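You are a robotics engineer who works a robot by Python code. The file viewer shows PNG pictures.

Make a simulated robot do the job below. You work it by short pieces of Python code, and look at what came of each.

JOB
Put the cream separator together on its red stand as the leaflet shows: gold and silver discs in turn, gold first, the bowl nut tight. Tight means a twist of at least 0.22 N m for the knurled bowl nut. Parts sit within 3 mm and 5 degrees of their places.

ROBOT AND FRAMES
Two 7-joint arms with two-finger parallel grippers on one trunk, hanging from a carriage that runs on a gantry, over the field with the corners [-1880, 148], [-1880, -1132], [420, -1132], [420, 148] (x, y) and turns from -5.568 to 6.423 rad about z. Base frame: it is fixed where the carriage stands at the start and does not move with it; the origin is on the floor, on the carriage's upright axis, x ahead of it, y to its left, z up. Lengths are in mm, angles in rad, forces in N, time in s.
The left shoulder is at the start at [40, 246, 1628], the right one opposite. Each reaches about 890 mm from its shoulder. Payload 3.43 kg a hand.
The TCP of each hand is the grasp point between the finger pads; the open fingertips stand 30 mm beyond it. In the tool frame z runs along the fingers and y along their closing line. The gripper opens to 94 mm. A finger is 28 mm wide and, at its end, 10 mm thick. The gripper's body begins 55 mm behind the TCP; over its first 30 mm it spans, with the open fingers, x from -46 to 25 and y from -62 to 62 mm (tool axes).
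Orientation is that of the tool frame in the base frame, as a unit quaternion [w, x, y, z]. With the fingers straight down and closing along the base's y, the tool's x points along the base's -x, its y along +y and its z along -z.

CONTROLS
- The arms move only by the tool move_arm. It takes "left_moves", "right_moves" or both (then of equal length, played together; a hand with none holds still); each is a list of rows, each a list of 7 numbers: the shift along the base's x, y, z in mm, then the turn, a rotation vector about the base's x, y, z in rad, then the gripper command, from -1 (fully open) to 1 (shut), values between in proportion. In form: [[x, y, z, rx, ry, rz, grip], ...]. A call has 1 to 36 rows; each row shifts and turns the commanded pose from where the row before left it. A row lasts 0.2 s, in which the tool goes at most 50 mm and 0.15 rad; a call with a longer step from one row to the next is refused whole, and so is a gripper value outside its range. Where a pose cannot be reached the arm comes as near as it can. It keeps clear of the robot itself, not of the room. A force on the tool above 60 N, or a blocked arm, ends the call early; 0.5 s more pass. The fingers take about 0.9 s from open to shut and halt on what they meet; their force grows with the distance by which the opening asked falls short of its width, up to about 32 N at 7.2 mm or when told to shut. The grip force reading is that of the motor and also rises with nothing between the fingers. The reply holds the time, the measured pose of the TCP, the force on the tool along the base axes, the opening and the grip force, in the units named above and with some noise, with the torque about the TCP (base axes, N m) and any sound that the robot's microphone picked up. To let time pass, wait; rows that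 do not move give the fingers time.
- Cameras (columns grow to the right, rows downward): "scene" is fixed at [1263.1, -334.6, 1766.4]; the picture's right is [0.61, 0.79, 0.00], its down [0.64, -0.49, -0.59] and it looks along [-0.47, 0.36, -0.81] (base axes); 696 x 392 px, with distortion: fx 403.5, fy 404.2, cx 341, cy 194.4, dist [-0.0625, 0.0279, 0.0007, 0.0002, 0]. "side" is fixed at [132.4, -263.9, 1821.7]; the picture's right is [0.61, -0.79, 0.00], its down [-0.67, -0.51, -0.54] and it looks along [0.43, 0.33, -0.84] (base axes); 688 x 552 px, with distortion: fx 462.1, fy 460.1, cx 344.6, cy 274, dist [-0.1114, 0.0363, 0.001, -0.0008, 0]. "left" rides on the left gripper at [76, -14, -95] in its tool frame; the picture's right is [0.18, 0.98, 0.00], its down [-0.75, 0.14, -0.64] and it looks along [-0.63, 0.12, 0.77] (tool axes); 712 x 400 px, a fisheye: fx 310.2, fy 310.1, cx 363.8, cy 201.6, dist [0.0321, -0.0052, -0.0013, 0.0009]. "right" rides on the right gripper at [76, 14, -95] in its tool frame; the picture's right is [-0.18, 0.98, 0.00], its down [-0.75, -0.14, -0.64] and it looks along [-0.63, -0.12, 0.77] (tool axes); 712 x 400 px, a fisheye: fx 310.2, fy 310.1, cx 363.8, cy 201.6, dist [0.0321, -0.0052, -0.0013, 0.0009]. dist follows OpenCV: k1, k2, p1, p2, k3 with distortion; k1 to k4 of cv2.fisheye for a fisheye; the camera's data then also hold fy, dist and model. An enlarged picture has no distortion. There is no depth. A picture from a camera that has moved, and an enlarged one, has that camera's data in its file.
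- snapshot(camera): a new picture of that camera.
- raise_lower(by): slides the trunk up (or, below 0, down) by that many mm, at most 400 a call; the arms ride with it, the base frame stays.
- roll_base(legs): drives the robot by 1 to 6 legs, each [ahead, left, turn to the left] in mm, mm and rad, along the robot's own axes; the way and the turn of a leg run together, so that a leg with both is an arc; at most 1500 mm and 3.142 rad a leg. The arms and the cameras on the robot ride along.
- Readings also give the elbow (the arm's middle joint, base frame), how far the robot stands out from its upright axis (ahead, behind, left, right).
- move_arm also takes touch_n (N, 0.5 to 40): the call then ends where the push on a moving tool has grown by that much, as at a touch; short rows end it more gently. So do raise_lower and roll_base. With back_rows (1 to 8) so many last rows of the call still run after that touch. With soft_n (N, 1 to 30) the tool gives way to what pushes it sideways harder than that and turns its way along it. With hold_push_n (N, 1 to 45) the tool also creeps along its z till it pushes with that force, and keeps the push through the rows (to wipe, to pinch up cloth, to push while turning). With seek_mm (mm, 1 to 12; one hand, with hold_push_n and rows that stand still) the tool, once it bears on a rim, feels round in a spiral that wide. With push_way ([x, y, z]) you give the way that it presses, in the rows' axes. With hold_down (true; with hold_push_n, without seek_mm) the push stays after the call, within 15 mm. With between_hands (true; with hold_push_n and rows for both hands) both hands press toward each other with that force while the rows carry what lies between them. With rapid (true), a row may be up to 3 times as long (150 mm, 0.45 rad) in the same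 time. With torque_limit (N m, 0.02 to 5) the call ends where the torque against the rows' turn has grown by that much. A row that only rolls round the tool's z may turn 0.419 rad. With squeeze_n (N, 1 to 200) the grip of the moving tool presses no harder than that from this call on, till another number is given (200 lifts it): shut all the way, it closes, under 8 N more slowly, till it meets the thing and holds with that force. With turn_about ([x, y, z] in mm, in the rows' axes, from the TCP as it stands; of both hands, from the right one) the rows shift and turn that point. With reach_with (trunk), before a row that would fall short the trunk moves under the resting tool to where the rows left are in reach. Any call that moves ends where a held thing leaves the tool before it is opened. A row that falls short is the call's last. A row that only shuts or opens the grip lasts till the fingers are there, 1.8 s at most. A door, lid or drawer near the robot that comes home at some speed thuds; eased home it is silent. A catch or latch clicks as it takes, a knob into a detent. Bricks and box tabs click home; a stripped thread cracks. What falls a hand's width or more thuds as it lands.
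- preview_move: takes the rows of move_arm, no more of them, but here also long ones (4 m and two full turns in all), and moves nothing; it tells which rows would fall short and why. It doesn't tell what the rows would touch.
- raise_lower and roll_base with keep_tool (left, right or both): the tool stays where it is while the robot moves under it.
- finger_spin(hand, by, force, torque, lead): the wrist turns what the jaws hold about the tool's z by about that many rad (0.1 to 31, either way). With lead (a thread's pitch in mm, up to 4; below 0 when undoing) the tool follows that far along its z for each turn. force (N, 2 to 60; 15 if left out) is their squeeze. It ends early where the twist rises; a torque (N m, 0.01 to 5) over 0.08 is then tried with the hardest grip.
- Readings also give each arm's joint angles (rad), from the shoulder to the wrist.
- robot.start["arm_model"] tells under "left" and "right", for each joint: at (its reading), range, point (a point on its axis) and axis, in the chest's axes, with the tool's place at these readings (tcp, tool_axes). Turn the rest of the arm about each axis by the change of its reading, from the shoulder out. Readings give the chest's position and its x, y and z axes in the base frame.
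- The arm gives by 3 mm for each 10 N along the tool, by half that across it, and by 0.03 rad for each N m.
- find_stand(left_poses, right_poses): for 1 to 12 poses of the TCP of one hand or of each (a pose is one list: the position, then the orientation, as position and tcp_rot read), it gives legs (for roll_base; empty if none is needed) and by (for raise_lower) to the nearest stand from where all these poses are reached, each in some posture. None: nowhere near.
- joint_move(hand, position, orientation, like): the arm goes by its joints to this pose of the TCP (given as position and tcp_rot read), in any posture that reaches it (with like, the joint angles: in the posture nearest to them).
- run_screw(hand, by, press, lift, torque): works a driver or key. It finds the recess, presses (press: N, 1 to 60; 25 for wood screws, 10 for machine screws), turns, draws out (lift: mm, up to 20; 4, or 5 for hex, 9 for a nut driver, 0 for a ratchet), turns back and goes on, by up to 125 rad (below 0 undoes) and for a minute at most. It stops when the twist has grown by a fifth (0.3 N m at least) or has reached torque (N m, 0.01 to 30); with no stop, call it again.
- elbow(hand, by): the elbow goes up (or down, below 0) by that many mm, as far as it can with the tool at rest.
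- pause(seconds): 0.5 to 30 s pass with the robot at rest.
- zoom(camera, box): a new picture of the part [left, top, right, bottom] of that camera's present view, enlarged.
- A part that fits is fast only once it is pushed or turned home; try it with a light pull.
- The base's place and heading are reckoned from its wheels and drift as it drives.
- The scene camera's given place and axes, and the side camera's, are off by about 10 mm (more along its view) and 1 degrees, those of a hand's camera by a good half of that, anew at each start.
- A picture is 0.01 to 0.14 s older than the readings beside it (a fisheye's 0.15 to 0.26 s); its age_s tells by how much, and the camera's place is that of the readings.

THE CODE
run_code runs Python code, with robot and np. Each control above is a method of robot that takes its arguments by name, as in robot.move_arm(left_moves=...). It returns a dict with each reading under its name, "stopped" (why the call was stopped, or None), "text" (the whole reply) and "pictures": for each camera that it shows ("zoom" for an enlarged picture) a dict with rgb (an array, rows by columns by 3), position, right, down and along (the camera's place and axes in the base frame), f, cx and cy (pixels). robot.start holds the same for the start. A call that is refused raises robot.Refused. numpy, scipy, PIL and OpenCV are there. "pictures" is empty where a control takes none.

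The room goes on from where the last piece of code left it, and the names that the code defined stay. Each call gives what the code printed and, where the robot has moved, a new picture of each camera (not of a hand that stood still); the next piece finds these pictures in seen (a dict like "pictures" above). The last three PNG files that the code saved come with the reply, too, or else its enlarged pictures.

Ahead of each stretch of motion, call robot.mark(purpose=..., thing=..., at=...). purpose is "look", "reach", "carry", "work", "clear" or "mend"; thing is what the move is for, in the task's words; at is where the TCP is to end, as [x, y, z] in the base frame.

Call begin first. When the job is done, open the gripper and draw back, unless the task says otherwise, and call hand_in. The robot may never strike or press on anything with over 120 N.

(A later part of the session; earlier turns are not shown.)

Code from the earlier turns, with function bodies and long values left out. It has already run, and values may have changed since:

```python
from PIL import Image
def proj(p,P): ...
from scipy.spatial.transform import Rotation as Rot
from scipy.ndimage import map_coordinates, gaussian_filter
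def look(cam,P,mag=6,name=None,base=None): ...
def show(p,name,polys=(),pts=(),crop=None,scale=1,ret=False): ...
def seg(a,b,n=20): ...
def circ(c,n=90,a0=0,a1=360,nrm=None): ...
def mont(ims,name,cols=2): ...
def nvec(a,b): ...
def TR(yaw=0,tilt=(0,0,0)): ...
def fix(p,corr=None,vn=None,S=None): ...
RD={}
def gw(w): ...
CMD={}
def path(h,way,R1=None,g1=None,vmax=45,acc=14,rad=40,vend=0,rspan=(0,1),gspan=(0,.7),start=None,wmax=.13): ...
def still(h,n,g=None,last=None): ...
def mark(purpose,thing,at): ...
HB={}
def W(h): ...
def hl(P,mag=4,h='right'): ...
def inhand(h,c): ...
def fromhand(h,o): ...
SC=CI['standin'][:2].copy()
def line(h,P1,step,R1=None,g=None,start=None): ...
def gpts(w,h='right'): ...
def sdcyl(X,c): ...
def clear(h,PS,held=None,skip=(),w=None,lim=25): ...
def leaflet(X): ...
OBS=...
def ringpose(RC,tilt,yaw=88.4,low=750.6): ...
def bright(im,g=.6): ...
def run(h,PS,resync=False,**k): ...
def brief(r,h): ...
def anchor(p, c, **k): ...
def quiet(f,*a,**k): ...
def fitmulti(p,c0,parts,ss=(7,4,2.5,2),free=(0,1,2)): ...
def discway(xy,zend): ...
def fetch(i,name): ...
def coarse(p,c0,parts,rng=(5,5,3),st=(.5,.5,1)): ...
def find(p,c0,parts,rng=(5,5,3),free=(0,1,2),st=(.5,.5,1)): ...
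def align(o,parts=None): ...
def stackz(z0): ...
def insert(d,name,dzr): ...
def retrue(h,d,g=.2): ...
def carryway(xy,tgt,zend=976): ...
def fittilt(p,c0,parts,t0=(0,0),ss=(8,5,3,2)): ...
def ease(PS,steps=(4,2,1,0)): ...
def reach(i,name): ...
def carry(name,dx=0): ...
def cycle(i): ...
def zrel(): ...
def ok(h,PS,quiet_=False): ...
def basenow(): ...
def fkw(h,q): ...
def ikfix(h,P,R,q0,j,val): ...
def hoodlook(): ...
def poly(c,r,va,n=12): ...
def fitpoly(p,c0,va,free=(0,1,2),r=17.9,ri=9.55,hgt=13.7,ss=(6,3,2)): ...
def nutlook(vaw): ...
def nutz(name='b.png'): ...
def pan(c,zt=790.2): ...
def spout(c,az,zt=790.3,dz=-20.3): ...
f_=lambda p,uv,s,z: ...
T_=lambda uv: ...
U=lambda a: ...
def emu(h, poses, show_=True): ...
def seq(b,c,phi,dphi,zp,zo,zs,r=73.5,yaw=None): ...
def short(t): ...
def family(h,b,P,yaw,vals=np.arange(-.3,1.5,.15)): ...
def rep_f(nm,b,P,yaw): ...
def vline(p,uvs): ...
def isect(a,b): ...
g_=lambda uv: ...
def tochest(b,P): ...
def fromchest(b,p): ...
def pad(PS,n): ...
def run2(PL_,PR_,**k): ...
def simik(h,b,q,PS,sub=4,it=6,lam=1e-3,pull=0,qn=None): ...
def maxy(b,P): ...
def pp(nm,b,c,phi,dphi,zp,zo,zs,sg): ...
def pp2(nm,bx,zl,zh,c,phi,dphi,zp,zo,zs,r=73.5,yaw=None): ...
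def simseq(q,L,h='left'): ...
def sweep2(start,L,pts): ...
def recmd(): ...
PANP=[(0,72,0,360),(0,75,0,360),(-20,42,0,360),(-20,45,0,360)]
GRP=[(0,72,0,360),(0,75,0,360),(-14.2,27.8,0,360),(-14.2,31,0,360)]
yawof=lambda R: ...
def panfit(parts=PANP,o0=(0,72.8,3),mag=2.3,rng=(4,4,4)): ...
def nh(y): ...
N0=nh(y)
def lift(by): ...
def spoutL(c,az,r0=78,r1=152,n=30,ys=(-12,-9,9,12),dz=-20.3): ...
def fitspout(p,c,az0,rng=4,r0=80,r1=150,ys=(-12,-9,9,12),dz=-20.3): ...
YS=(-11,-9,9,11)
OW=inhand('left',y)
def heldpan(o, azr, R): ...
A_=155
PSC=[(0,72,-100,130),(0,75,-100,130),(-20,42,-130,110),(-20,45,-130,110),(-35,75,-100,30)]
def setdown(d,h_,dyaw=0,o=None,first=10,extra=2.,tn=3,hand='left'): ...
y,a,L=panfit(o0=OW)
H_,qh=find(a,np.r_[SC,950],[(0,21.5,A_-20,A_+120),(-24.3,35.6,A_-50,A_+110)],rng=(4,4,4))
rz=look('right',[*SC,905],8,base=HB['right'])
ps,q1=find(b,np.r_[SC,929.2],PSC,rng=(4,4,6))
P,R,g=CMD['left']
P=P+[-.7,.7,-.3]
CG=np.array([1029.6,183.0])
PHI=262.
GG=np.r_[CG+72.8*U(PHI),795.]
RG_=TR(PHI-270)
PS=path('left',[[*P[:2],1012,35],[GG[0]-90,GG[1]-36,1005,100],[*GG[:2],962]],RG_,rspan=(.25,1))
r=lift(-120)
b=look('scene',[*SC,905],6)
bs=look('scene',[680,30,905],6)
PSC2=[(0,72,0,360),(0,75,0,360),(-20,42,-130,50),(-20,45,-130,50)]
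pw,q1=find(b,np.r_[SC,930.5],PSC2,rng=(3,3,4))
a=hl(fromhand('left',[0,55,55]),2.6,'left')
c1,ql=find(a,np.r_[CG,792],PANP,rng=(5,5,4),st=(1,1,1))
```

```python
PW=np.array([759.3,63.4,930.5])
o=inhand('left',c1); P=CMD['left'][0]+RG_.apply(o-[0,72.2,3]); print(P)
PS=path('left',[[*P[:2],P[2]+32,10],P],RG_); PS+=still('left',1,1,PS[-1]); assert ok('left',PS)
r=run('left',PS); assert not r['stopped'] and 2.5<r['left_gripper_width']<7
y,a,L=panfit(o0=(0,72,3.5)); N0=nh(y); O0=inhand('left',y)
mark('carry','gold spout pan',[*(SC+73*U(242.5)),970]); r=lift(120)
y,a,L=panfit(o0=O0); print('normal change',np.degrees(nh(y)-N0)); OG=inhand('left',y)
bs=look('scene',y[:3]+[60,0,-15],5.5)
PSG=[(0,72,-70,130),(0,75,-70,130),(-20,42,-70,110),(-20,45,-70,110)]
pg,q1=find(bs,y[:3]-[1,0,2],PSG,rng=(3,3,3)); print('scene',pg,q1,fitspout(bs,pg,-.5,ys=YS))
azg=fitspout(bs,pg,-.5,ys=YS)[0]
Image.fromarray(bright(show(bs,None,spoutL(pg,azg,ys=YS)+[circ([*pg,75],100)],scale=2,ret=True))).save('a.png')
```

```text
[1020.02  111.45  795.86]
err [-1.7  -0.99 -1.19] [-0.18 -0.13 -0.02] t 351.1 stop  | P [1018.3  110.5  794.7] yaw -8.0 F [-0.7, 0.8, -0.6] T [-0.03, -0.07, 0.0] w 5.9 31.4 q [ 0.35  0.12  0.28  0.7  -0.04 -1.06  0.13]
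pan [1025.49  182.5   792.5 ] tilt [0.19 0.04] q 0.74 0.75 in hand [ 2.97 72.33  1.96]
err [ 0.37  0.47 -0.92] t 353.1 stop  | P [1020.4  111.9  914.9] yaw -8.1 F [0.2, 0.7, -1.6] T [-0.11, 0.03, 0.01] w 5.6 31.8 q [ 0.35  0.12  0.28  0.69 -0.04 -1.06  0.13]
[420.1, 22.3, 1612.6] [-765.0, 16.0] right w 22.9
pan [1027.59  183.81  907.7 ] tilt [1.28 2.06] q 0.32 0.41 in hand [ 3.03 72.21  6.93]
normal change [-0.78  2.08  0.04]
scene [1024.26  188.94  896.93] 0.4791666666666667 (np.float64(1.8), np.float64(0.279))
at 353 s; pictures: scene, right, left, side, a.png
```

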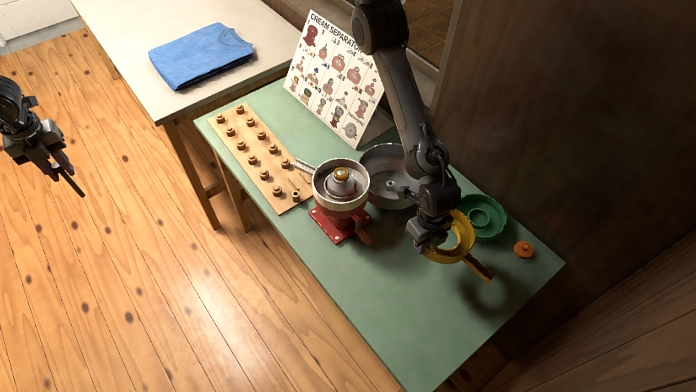

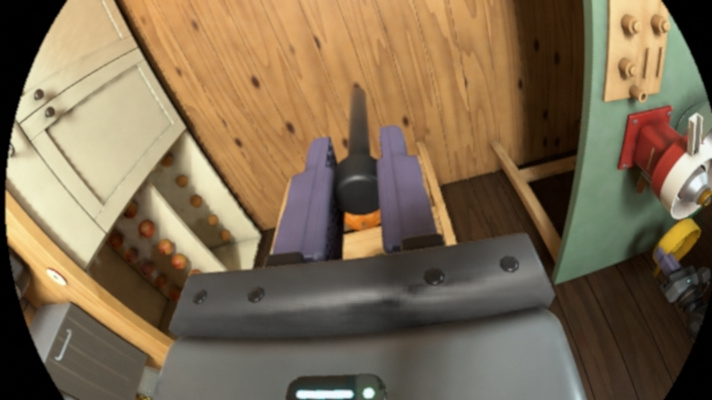

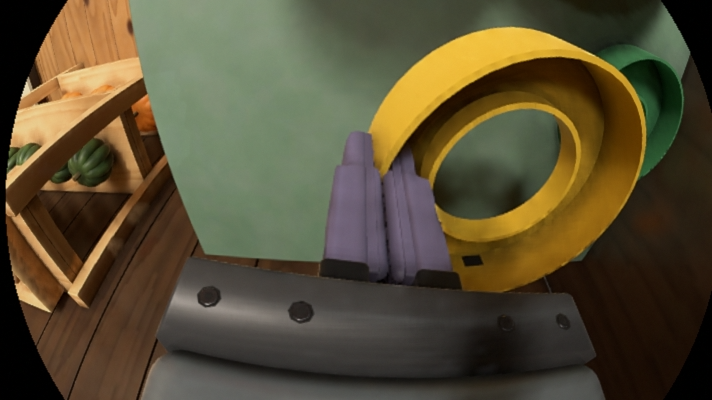

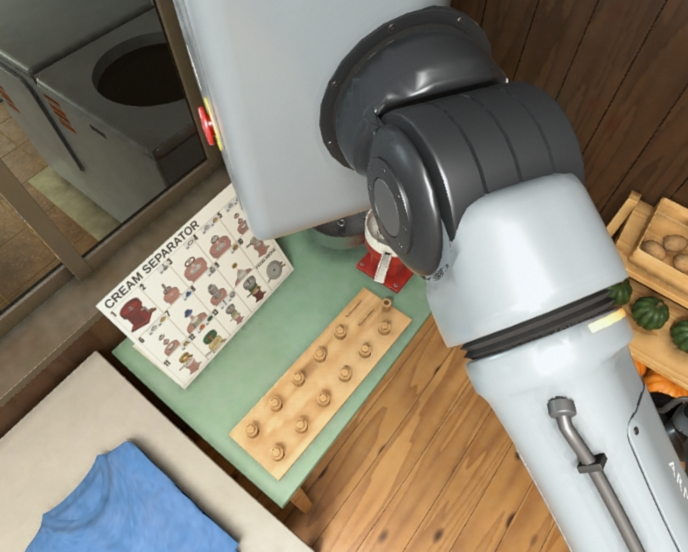

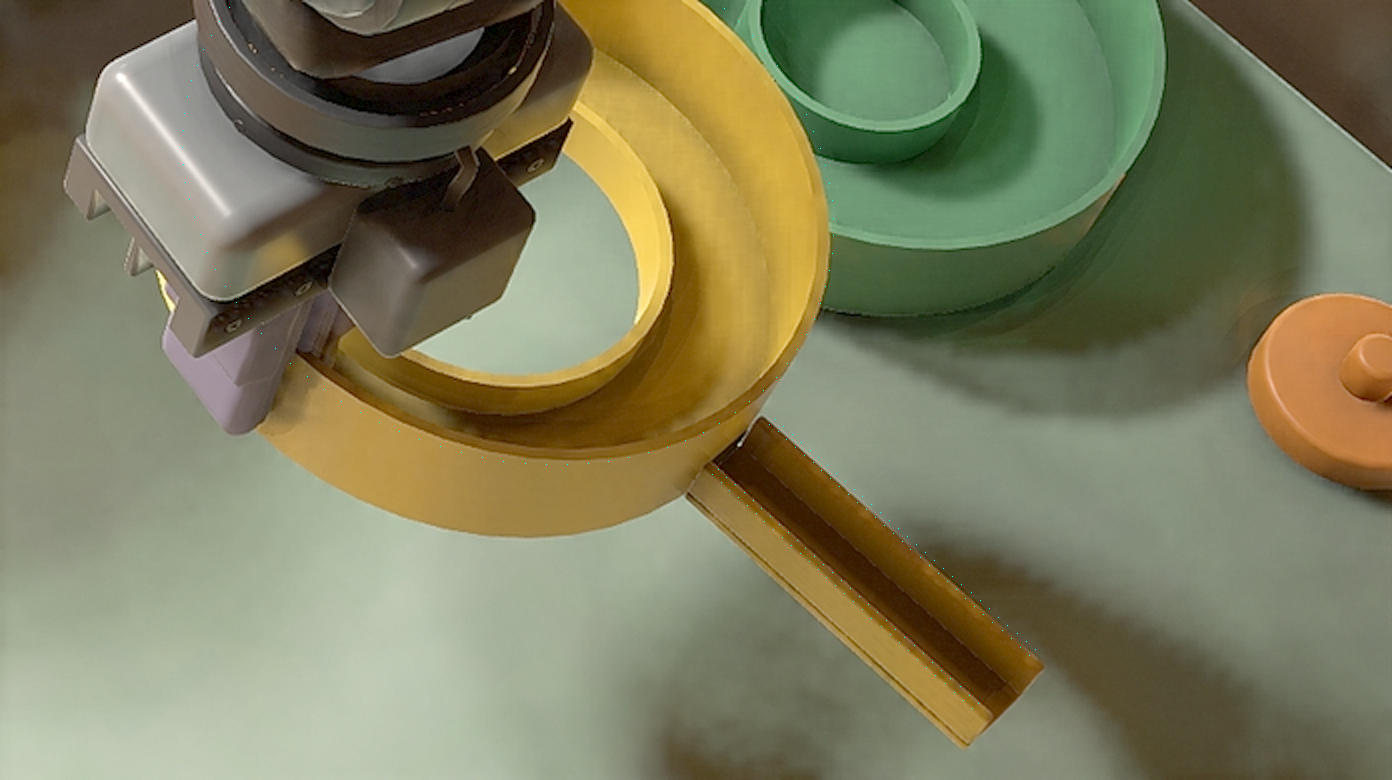

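```python
def score(p,L):
    q=fix(p); im=p.setdefault('_g',None)
    if im is None:
        s=gaussian_filter((p['rgb']/255.)**.6,(1.5,1.5,0)); im=p['_g']=np.gradient(s,axis=(0,1))
    gy,gx=im; H_,W_=gy.shape[:2]; tot=0
    for X in L:
        u=proj(q,X); T=np.gradient(u,axis=0); N=np.stack([T[:,1],-T[:,0]],1); N/=np.linalg.norm(N,axis=1)[:,None]+1e-9
        iu=np.clip(np.round(u[:,0]).astype(int),0,W_-1); iv=np.clip(np.round(u[:,1]).astype(int),0,H_-1)
        tot+=np.sqrt(np.minimum(np.linalg.norm(gx[iv,iu]*N[:,0,None]+gy[iv,iu]*N[:,1,None],axis=-1),.04)).mean()
    return tot/len(L)
def droopfit(a,O0,parts=PANP):
    Pw,Rw=W('left'); best=[]
    for dx in np.arange(-2,12,.5):
        for dy in np.arange(-4,4.1,1):
            Rd=Rot.from_rotvec(np.radians([dx,dy,0])); pv=np.array([0,0,18.]); c=Pw+Rw.apply(pv+Rd.apply(O0-pv)); n=Rw.apply(Rd.apply([0,0,-1.]))
            best.append((score(a,[circ([*(c+n*q_[0]),q_[1]],50,nrm=n) for q_ in parts]),dx,dy,c,n))
    s,dx,dy,c,n=max(best,key=lambda t:t[0]); y,q2=fittilt(a,c,parts,t0=n[:2]/n[2],ss=(7,5,3,2)); n=nvec(*y[3:])
    print('coarse',dx,dy,'fit',y[:3].round(2),'tilt',np.degrees(y[3:]).round(2),round(q2,2),'in hand',inhand('left',y).round(2),'n in hand',np.degrees(nh(y)[:2]).round(2))
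    return y,[circ([*(y[:3]+n*q_[0]),q_[1]],90,nrm=n) for q_ in parts]
a=hl(fromhand('left',[0,55,12]),2.3,'left'); y,L=droopfit(a,O0)
ys_,qs_=fittilt(bs,y[:3]-[0,0,2],PSG,t0=y[3:],ss=(6,4,3,2)); print('scene',ys_[:3],np.degrees(ys_[3:]),qs_)
rz=look('right',y[:3]+[0,0,-15],7,base=HB['right'])
mont([bright(show(a,None,L,scale=1.3,ret=True)),bright(np.rot90(show(rz,None,[],scale=1.3,ret=True),1).copy())],'a.png')
```

```text
coarse 4.5 0.0 fit [1027.63  183.82  907.32] tilt [0.73 4.27] 0.74 in hand [ 3.   72.23  7.31] n in hand [-0.26  4.09]
scene [1026.6   183.07  906.98] [0.79 4.5 ] 0.8625
at 353 s; pictures: a.png
```

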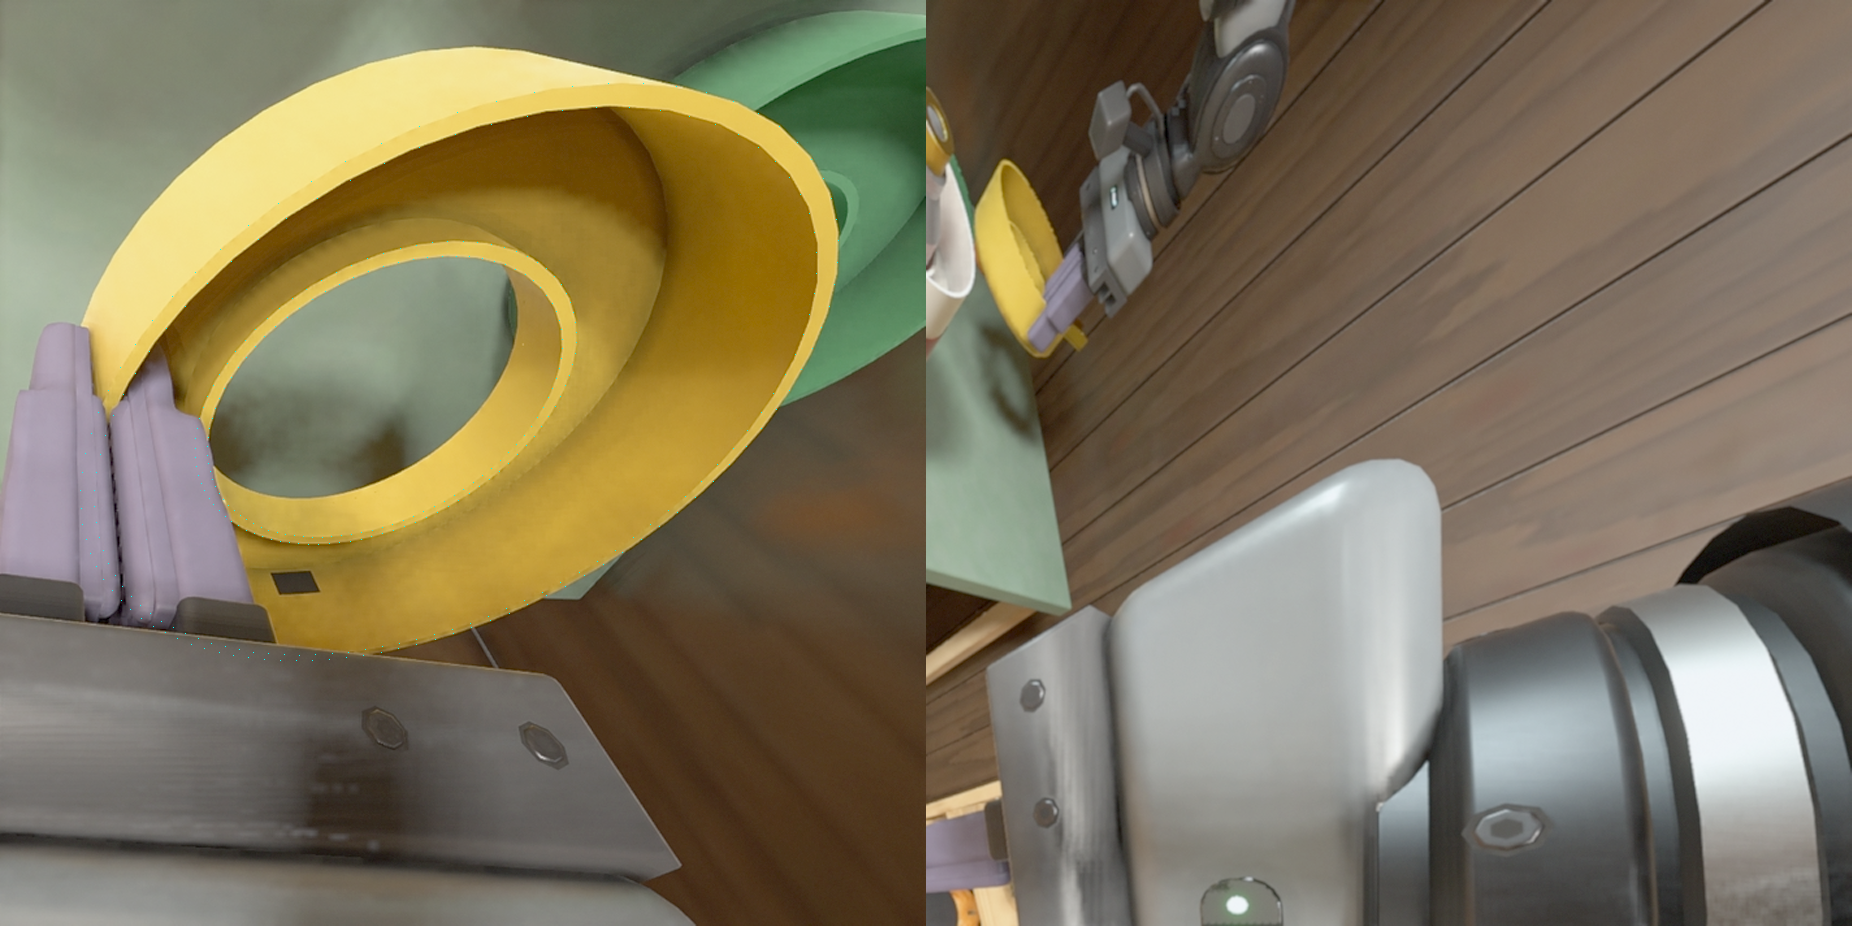

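```python
def tiltR(n): 
    ax=np.cross([0,0,1.],n); s=np.linalg.norm(ax); return Rot.from_rotvec(ax/max(s,1e-12)*np.arcsin(min(s,1)))
def spoutL(c,az,r0=78,r1=152,n=30,ys=(-11,-9,9,11),dz=-20.3):
    R=Rot.from_euler('z',az,degrees=True)
    if len(c)==5: R=tiltR(nvec(*c[3:]))*R
    return [np.array(c[:3])+R.apply(seg(np.array([r0,y_,dz]),np.array([r1,y_,dz]),n)) for y_ in ys]
azg,s_=fitspout(bs,ys_,2,ys=YS); print(azg,s_)
OG=inhand('left',y); nG=nvec(*((y[3:]+ys_[3:])/2))
Rc=CMD['left'][1]; RS_=Rot.from_euler('z',-20-azg,degrees=True)*tiltR(nG).inv()*Rc
HG=heldpan(OG,azg,tiltR(nG).inv()*Rc)
for k in('goldw','goldin','goldfloor'): OBS.pop(k,None)
B=np.r_[SC,930.5+36.3]-RS_.apply(OG)+[.3,-1,1.5]; print('seat TCP',B,yawof(RS_))
P0=CMD['left'][0]
PS=ease(path('left',[[P0[0]-60,P0[1]-25,1030,100],[*B[:2],1030,20],[*B[:2],B[2]+6+12+7]],RS_,vend=7,acc=11,rspan=(0,.7))); print(len(PS),PS[-1][0])
clear('left',PS,held=HG,w=5)
o=simik('left',basenow(),RD['left_joint angles'],PS); print([x[1].round().tolist() for x in o[::3]],o[-1][0],min(x[0][5] for x in o))
assert ok('left',PS)
```

```text
3.1 0.29
seat TCP [725.02  -1.81 970.  ] -31.105483119580033
18 [725.02  -1.81 988.  ]
clearance {('held', 'nuton'): (22.8, 17), ('held', 'neck'): (13.2, 17), ('held', 'whiteon'): (14.3, 17)}
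[[718.0, 184.0, 1302.0], [646.0, 202.0, 1279.0], [570.0, 248.0, 1274.0], [555.0, 296.0, 1284.0], [560.0, 300.0, 1284.0], [560.0, 295.0, 1283.0]] [-0.26  0.23 -0.56  1.7   0.11 -1.4   0.49] -1.5106952004613345
at 353 s; pictures: scene, side
```

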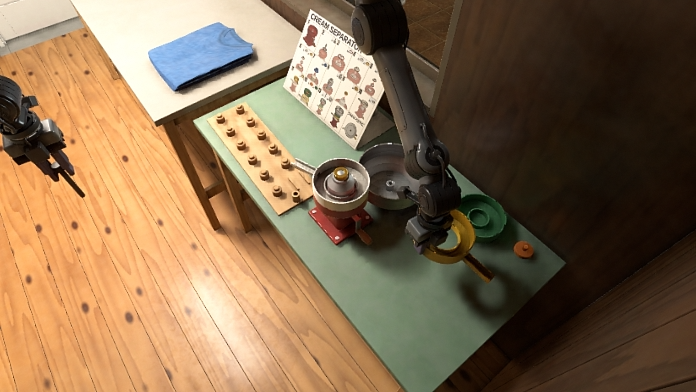

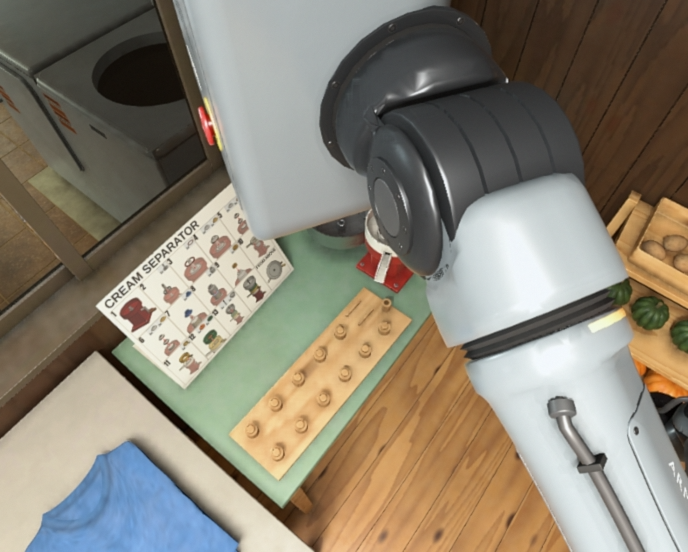

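```python
r=run('left',PS); print(r['left_elbow'])
a=hl(fromhand('left',[0,55,15]),2.3,'left'); y,L=droopfit(a,O0)
A_=150
H_,qh=find(a,np.r_[SC,950],[(0,21.5,A_-20,A_+120),(-24.3,35.6,A_-50,A_+110)],rng=(4,4,4)); print('hood (left cam)',H_,qh,'pan-hood',y[:3]-H_)
b=look('scene',[SC[0]+30,SC[1]-10,950],5)
ps,q1=fittilt(b,y[:3],PSC,t0=y[3:],ss=(7,5,3,2)); print('scene pan',ps[:3],np.degrees(ps[3:]),q1,'spout',fitspout(b,ps,-20,ys=YS))
Image.fromarray(bright(show(a,None,L+[circ([*H_,21.5],50),circ([*H_[:2],H_[2]-24.3,35.6],50)],scale=1.5,ret=True))).save('a.png')
Image.fromarray(bright(show(b,None,[circ([*ps[:3],75],100,nrm=nvec(*ps[3:])),circ([*PW,75],100)]+spoutL(ps,-20),scale=2,ret=True))).save('b.png')
```

```text
err [-0.82  0.79 -1.76] [-0.06  0.03 -0.07] t 357.1 stop  | P [724.2  -1.  986.2] yaw -31.2 F [-0.1, 0.5, -1.0] T [-0.06, 0.03, 0.0] w 5.6 31.6 q [-0.26  0.22 -0.56  1.69  0.12 -1.4   0.47]
[558.7, 293.7, 1282.9]
coarse 4.5 0.0 fit [759.24  62.64 984.3 ] tilt [-0.03 -0.28] 0.8 in hand [ 2.99 72.24  7.46] n in hand [-0.27  4.12]
hood (left cam) [759.02  61.99 941.98] 0.6 pan-hood [ 0.22  0.65 42.33]
scene pan [759.86  61.51 985.63] [-0.1   0.02] 0.9166666666666666 spout (np.float64(-19.9), np.float64(0.265))
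at 357 s; pictures: scene, left, side, a.png, b.png
```

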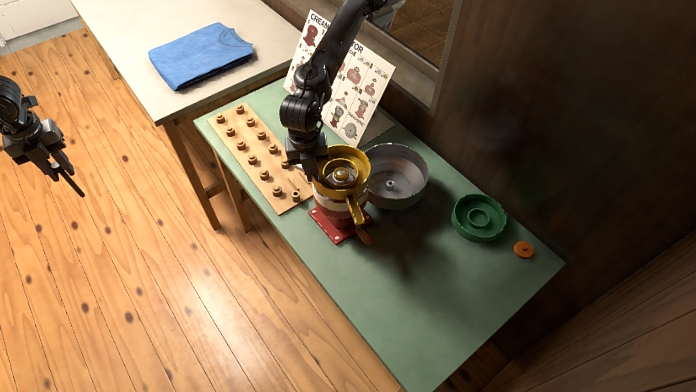

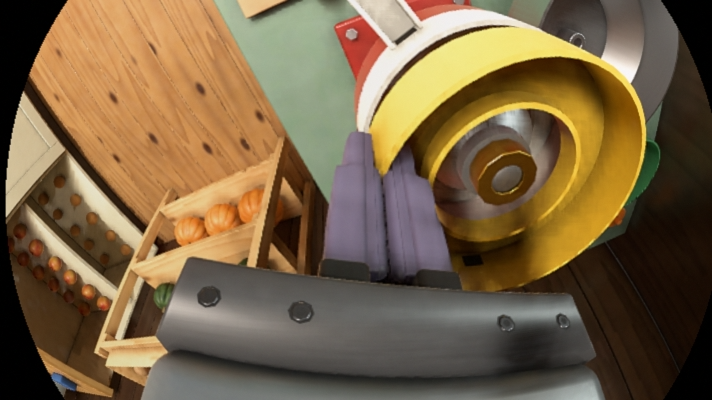

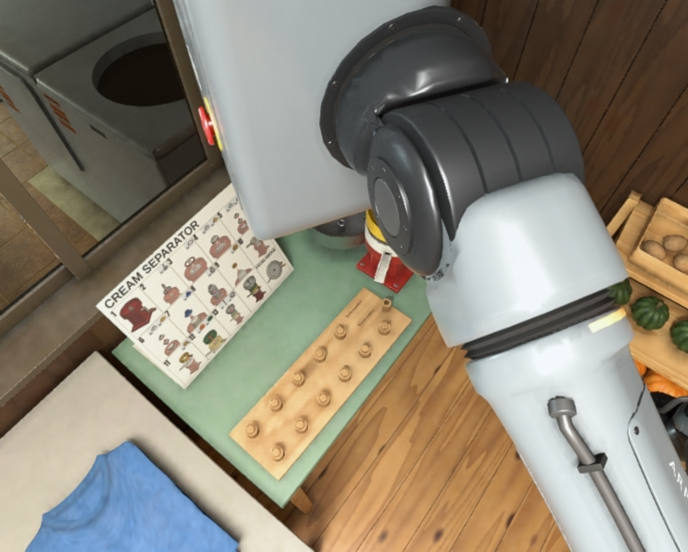

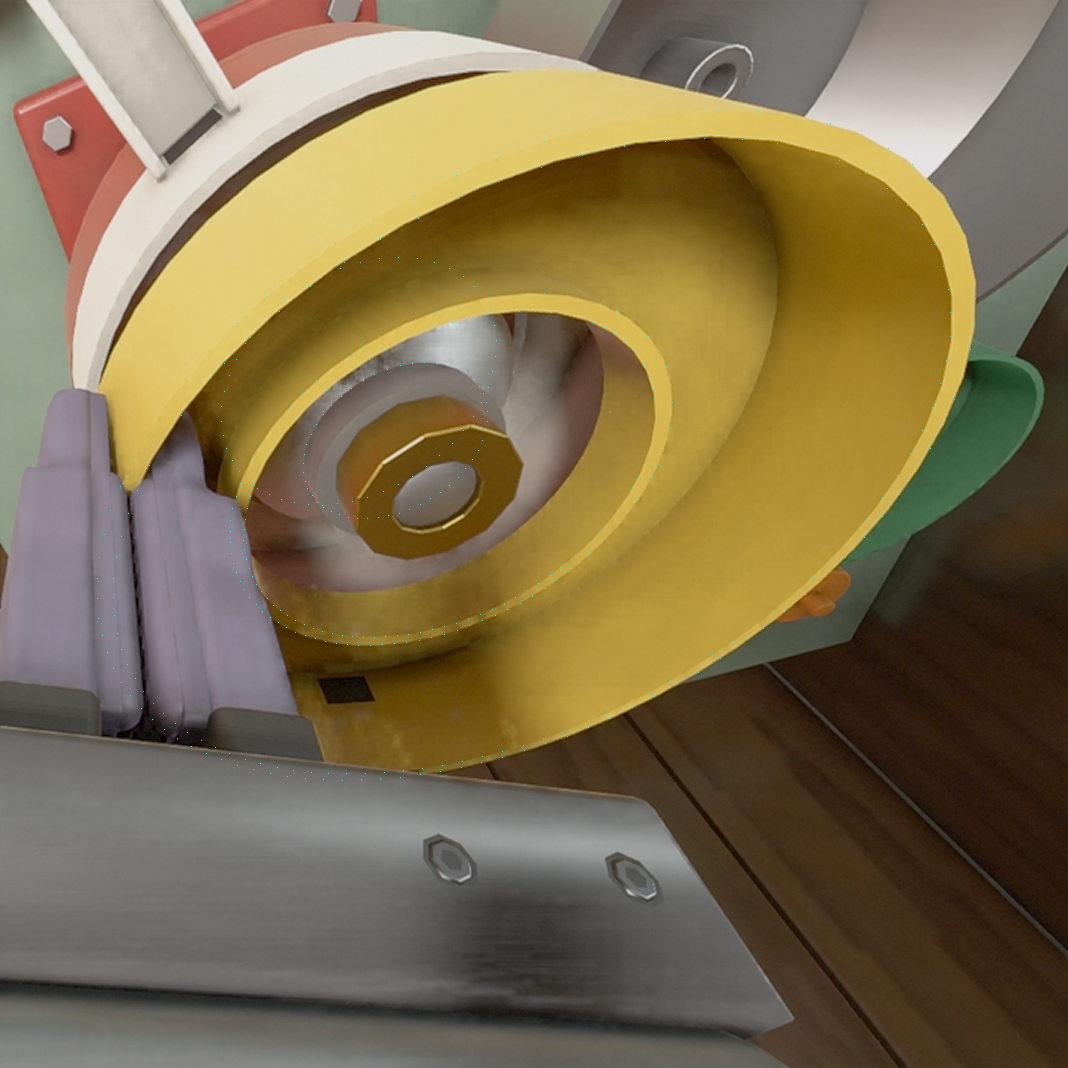

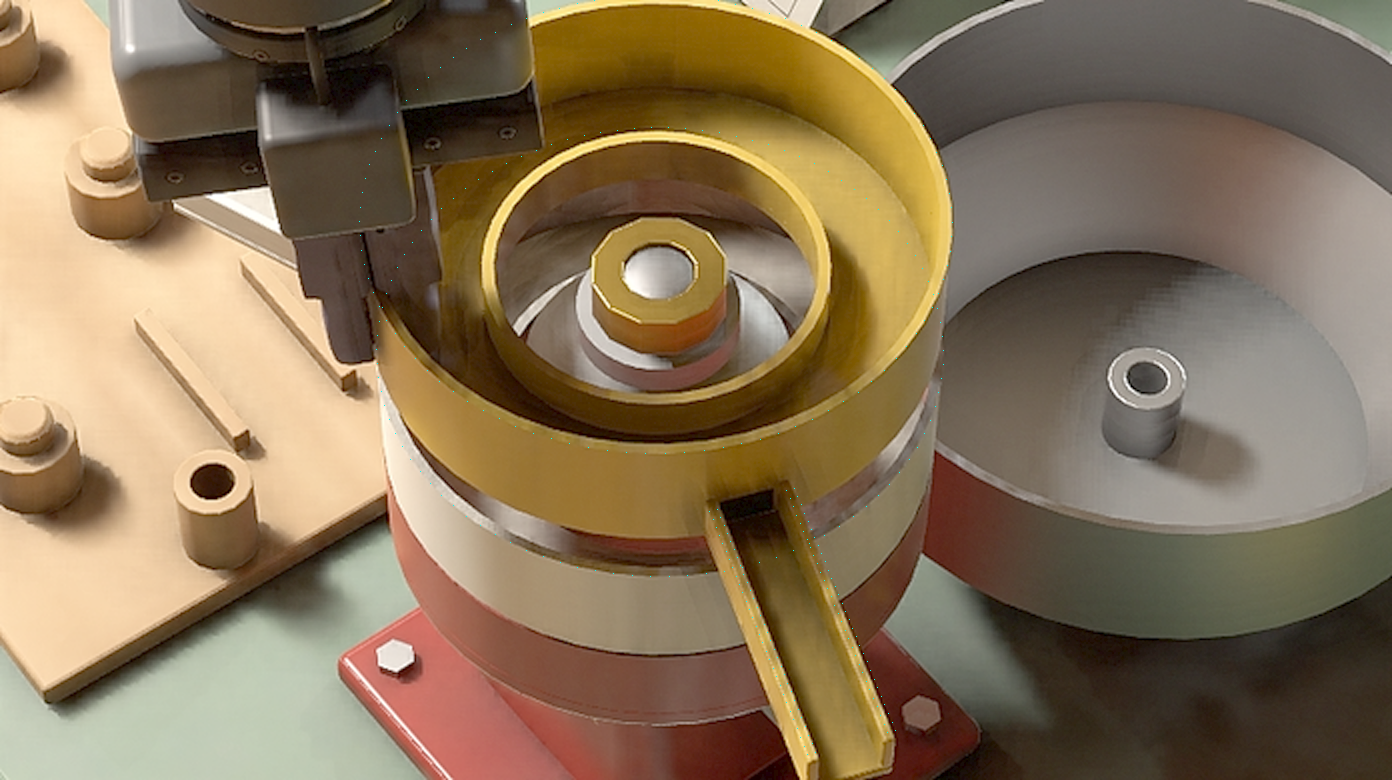

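```python
c=coarse(a,np.r_[SC,962.5],[(0,17.4,0,360),(0,9.6,0,360)],rng=(3,3,4),st=(.5,.5,.5)); best=max((fitpoly(a,c,v) for v in(0,7.5,15,22.5)),key=lambda o:o[1]*o[2]); print('nut',best,'pan-nut',y[:3]-best[0][:3])
Wl,qw_=find(a,PW+[0,-1,1],[(0,75,150,235),(0,72,165,230),(19,21.5,A_+10,A_+130)],rng=(3,3,2)); print('white',Wl,qw_,'pan-white',y[:3]-Wl)
ws,q2=find(b,PW,[(0,75,-110,-40),(0,72,-100,-40),(0,75,-5,35)],rng=(2,2,0),free=(0,1)); print('scene white',ws,q2)
ns=fitpoly(b,np.r_[SC,962.],best[0][3]); print('scene nut',ns)
for zz in(983.5,984.5,985.5): print(fitmulti(b,np.r_[ps[:2],zz],PSC,free=(0,1)))
```

```text
nut (array([760.54,  63.48, 961.16,   1.05]), 0.9347826086956522, 46) pan-nut [-1.3  -0.84 23.14]
white [761.47  64.82 932.21] 0.5722222222222222 pan-white [-2.23 -2.18 52.1 ]
scene white [759.11  63.38 930.5 ] 0.9888888888888889
scene nut (array([760.11,  62.25, 962.93,   1.38]), 0.9047619047619048, 42)
(array([758.64,  62.59, 983.5 ]), 0.89)
(array([759.2 ,  62.09, 984.5 ]), 0.9033333333333333)
(array([759.76,  61.59, 985.5 ]), 0.9133333333333333)
at 357 s; pictures: none, as the robot has not moved
```

```python
OG=inhand('left',y); keep=[x for x in CMD['left']]
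r=setdown([-.4,-1.3],18.4,0,OG); print([l for l in r['text'].split('\n') if 'stop' in l],r['stopped'])
a=hl(fromhand('left',[0,55,15]),2.3,'left'); y,L=droopfit(a,O0)
c=coarse(a,np.r_[SC,962.5],[(0,17.4,0,360),(0,9.6,0,360)],rng=(3,3,4),st=(.5,.5,.5)); best=max((fitpoly(a,c,v) for v in(0,7.5,15,22.5)),key=lambda o:o[1]*o[2]); print('nut',best,'pan-nut',y[:3]-best[0][:3])
b=look('scene',[SC[0]+30,SC[1]-10,935],5); rz=look('right',[*SC,925],8,base=HB['right'])
ps,q1=fittilt(b,np.r_[SC,966.8],PSC,ss=(7,5,3,2)); print('scene pan',ps[:3],np.degrees(ps[3:]),q1,'spout',fitspout(b,ps,-20,ys=YS))
Image.fromarray(bright(show(b,None,[],scale=2,ret=True))).save('a.png')
mont([bright(a['rgb']),bright(np.rot90(rz['rgb'],2).copy())],'b.png')
```

```text
err [0.6  0.08 1.45] [-0.11  0.03 -0.01] t 359.6 stop stopped in row 10 (left hand): the force on the tool changed by as much as was asked; the commanded pose now l | P [726.   -0.4 969.1] yaw -31.1 F [-0.2, -0.3, -0.3] T [-0.06, 0.07, 0.01] w 5.6 32.6 q [-0.25  0.21 -0.56  1.63  0.12 -1.35  0.47]
went down 17.2 of 18.4
["stopped in row 10 (left hand): the force on the tool changed by as much as was asked; the commanded pose now lies on the row's line, as far along as the tool got"] stopped in row 10 (left hand): the force on the tool changed by as much as was asked; the commanded pose now lies on the row's line, as far along as the tool got
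coarse 4.5 0.0 fit [760.91  63.13 967.23] tilt [ 0.04 -0.22] 0.79 in hand [ 2.98 72.1   7.28] n in hand [-0.32  4.15]
nut (array([761.01,  63.33, 962.  ,  14.72]), 0.8723404255319149, 47) pan-nut [-0.1  -0.2   5.23]
scene pan [761.26  62.14 967.97] [-0.07  0.03] 0.95 spout (np.float64(-19.9), np.float64(0.268))
at 360 s; pictures: scene, left, side, a.png, b.png
```

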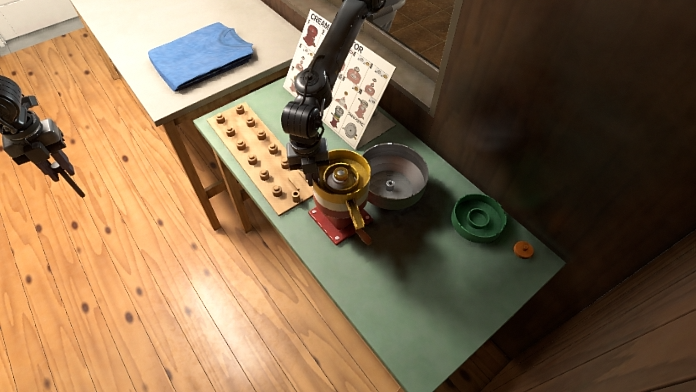

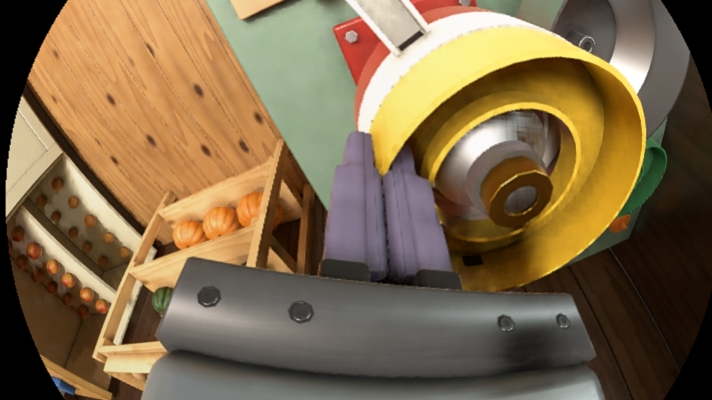

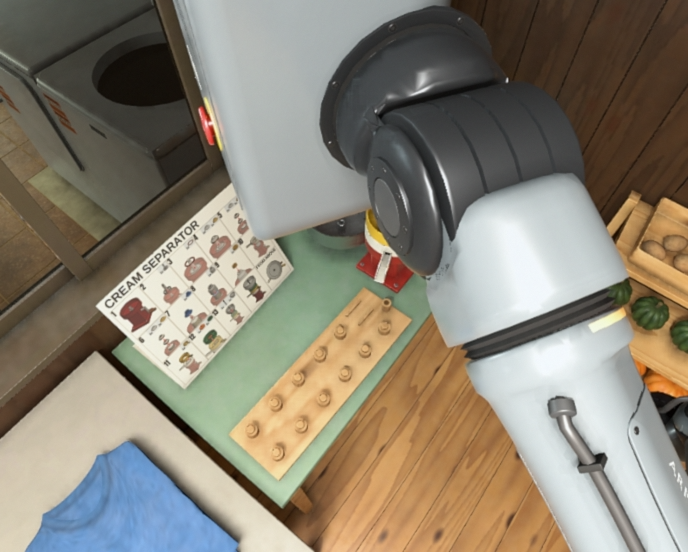

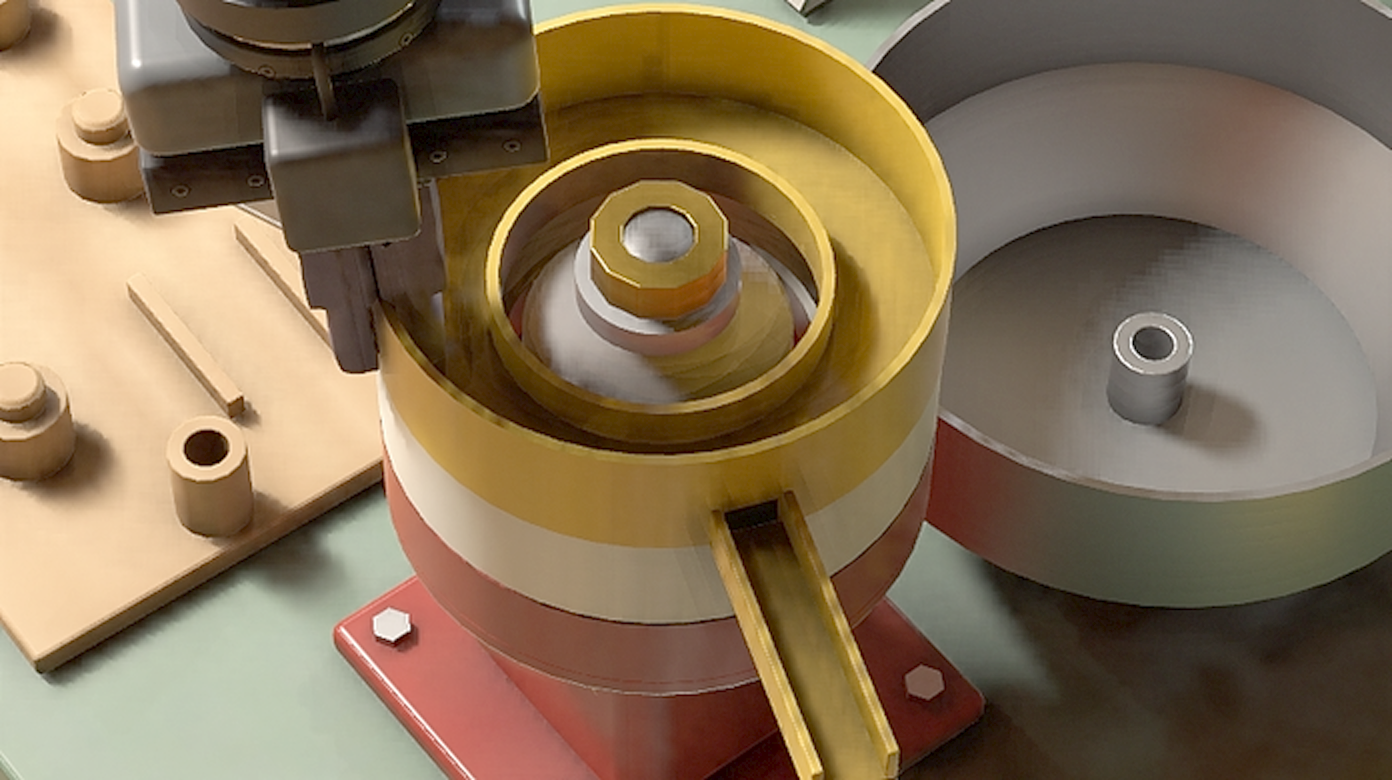

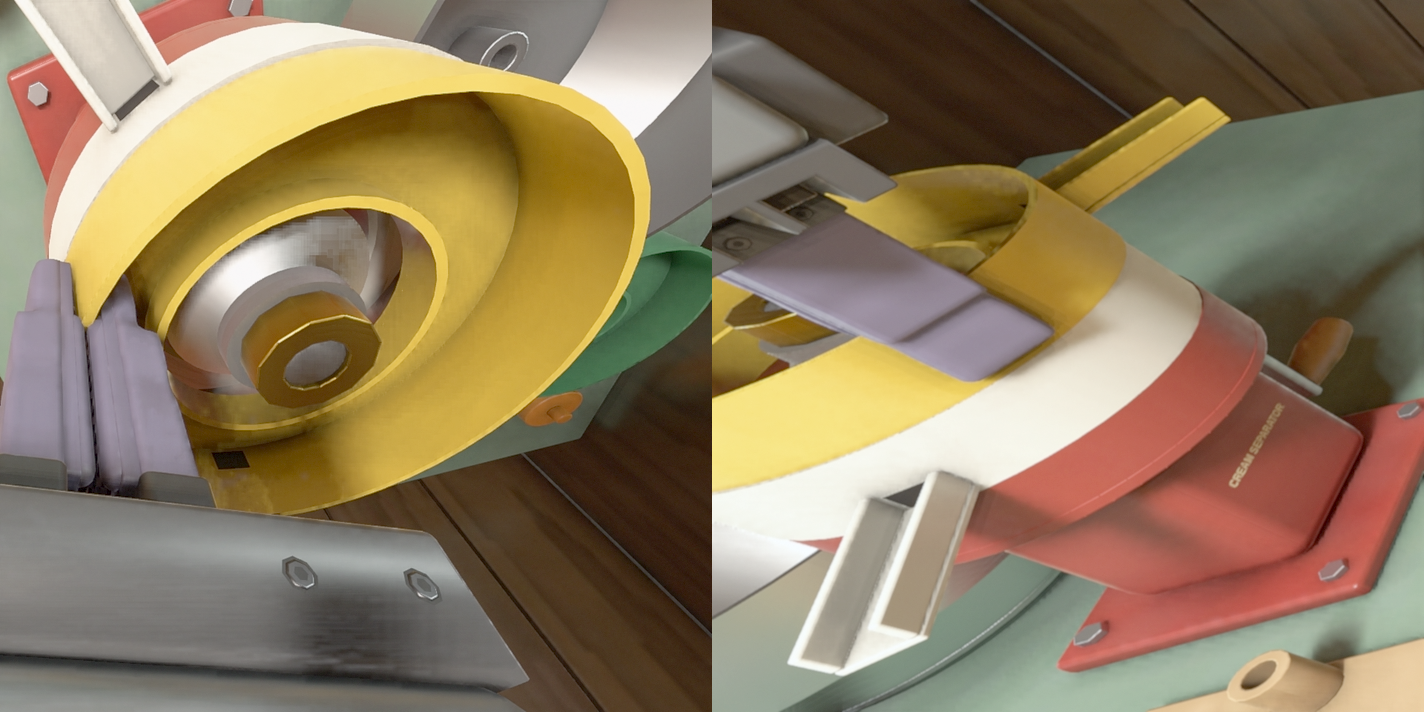

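```python
CMD['left']=[np.array([keep[0][0]+.4,keep[0][1]+1.3,969.3]),keep[1],1.]
OBS['goldon']=(*SC,930,967.5,75,72); OBS['goldfl']=(*SC,926,935,75); OBS.pop('green',None)
CGR=np.array([1019.,371.2]); OBS['greenw']=(*CGR,750,790.3,75,72); OBS['greenin']=(*CGR,750,776,31); OBS['greenfloor']=(*CGR,750,758.6,75)
P,R,g=CMD['left']
mark('clear','gold spout pan',[*P[:2],1010]); r=run('left',[[P,R,gw(19)]])
RGR=TR(10); GGR=np.r_[CGR+[1,0],794.]
PS=path('left',[[*P[:2],1020,30],[900,230,1012,100],[*GGR[:2],972]],RGR,gw(80),rspan=(.12,1),gspan=(.3,1)); print(len(PS))
clear('left',PS)
o=simik('left',basenow(),RD['left_joint angles'],PS); print([x[1].round().tolist() for x in o[::2]],o[-1][0],min(x[0][5] for x in o))
assert ok('left',PS) and max(x[1][1] for x in o)<340
mark('reach','green cover',GGR); r=run('left',PS); print(r['left_elbow']); assert not r['stopped']
r=lift(-130)
b=look('scene',[SC[0]+30,SC[1]-10,935],5)
pg,q1=fittilt(b,np.r_[SC,966.8],PSC2,ss=(6,4,3,2)); print('gold on stand',pg[:3],np.degrees(pg[3:]),q1,'spout',fitspout(b,pg,-20,ys=YS))
a=hl(fromhand('left',[0,0,55]),2.4,'left'); c1,ql=find(a,np.r_[CGR,792],GRP,rng=(5,5,4),st=(1,1,1)); print('green',c1,round(ql,2),'in hand',inhand('left',c1))
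Image.fromarray(bright(show(a,None,[circ([*c1[:2],c1[2]+q_[0],q_[1]],90) for q_ in GRP+[(-32,31),(-32,72)]],scale=1.5,ret=True))).save('a.png')
```

```text
err [ 0.59  0.05 -0.25] [-0.14  0.04 -0.01] t 360.3 stop  | P [726.   -0.5 969.1] yaw -31.1 F [-0.5, -0.2, -0.2] T [0.02, -0.01, -0.01] w 19.4 0.1 q [-0.25  0.21 -0.55  1.63  0.12 -1.35  0.47]
16
clearance {('fingers', 'hoodon'): (23.5, 0), ('fingers', 'neck'): (22.2, 0), ('fingers', 'whiteon'): (11.2, 0), ('fingers', 'goldon'): (3.4, 1), ('fingers', 'goldfl'): (7.6, 0), ('fingers', 'nuton'): (20.7, 6), ('fingers', 'tube'): (23.3, 6)}
[[559.0, 292.0, 1282.0], [555.0, 306.0, 1286.0], [527.0, 308.0, 1291.0], [503.0, 279.0, 1288.0], [520.0, 241.0, 1279.0], [573.0, 227.0, 1273.0], [643.0, 242.0, 1279.0], [693.0, 264.0, 1295.0]] [ 0.17  0.26  0.84  0.96 -0.14 -1.27 -0.02] -1.466655127939513
err [-0.12  0.87  1.29] [-0.15  0.27 -0.06] t 363.9 stop  | P [1019.9  372.1  973.3] yaw 9.9 F [0.2, -0.6, -0.3] T [0.0, 0.0, -0.01] w 80.0 0.0 q [ 0.18  0.26  0.84  0.95 -0.13 -1.26 -0.03]
[700.9, 267.9, 1301.9]
err [ 0.32 -1.61  1.25] t 366.0 stop  | P [1020.3  369.6  843.2] yaw 9.9 F [-0.3, 0.6, 1.0] T [-0.02, -0.01, 0.03] w 80.0 0.2 q [ 0.17  0.26  0.84  0.95 -0.14 -1.26 -0.02]
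[420.7, 23.3, 1483.9] [-636.0, 145.0] right w 22.4
gold on stand [760.26  63.13 966.04] [ 0.16 -0.  ] 0.9666666666666667 spout (np.float64(-20.5), np.float64(0.303))
green [1020.14  369.42  792.69] 0.88 in hand [ 0.06 -0.   50.56]
at 366 s; pictures: scene, right, left, side, a.png
```

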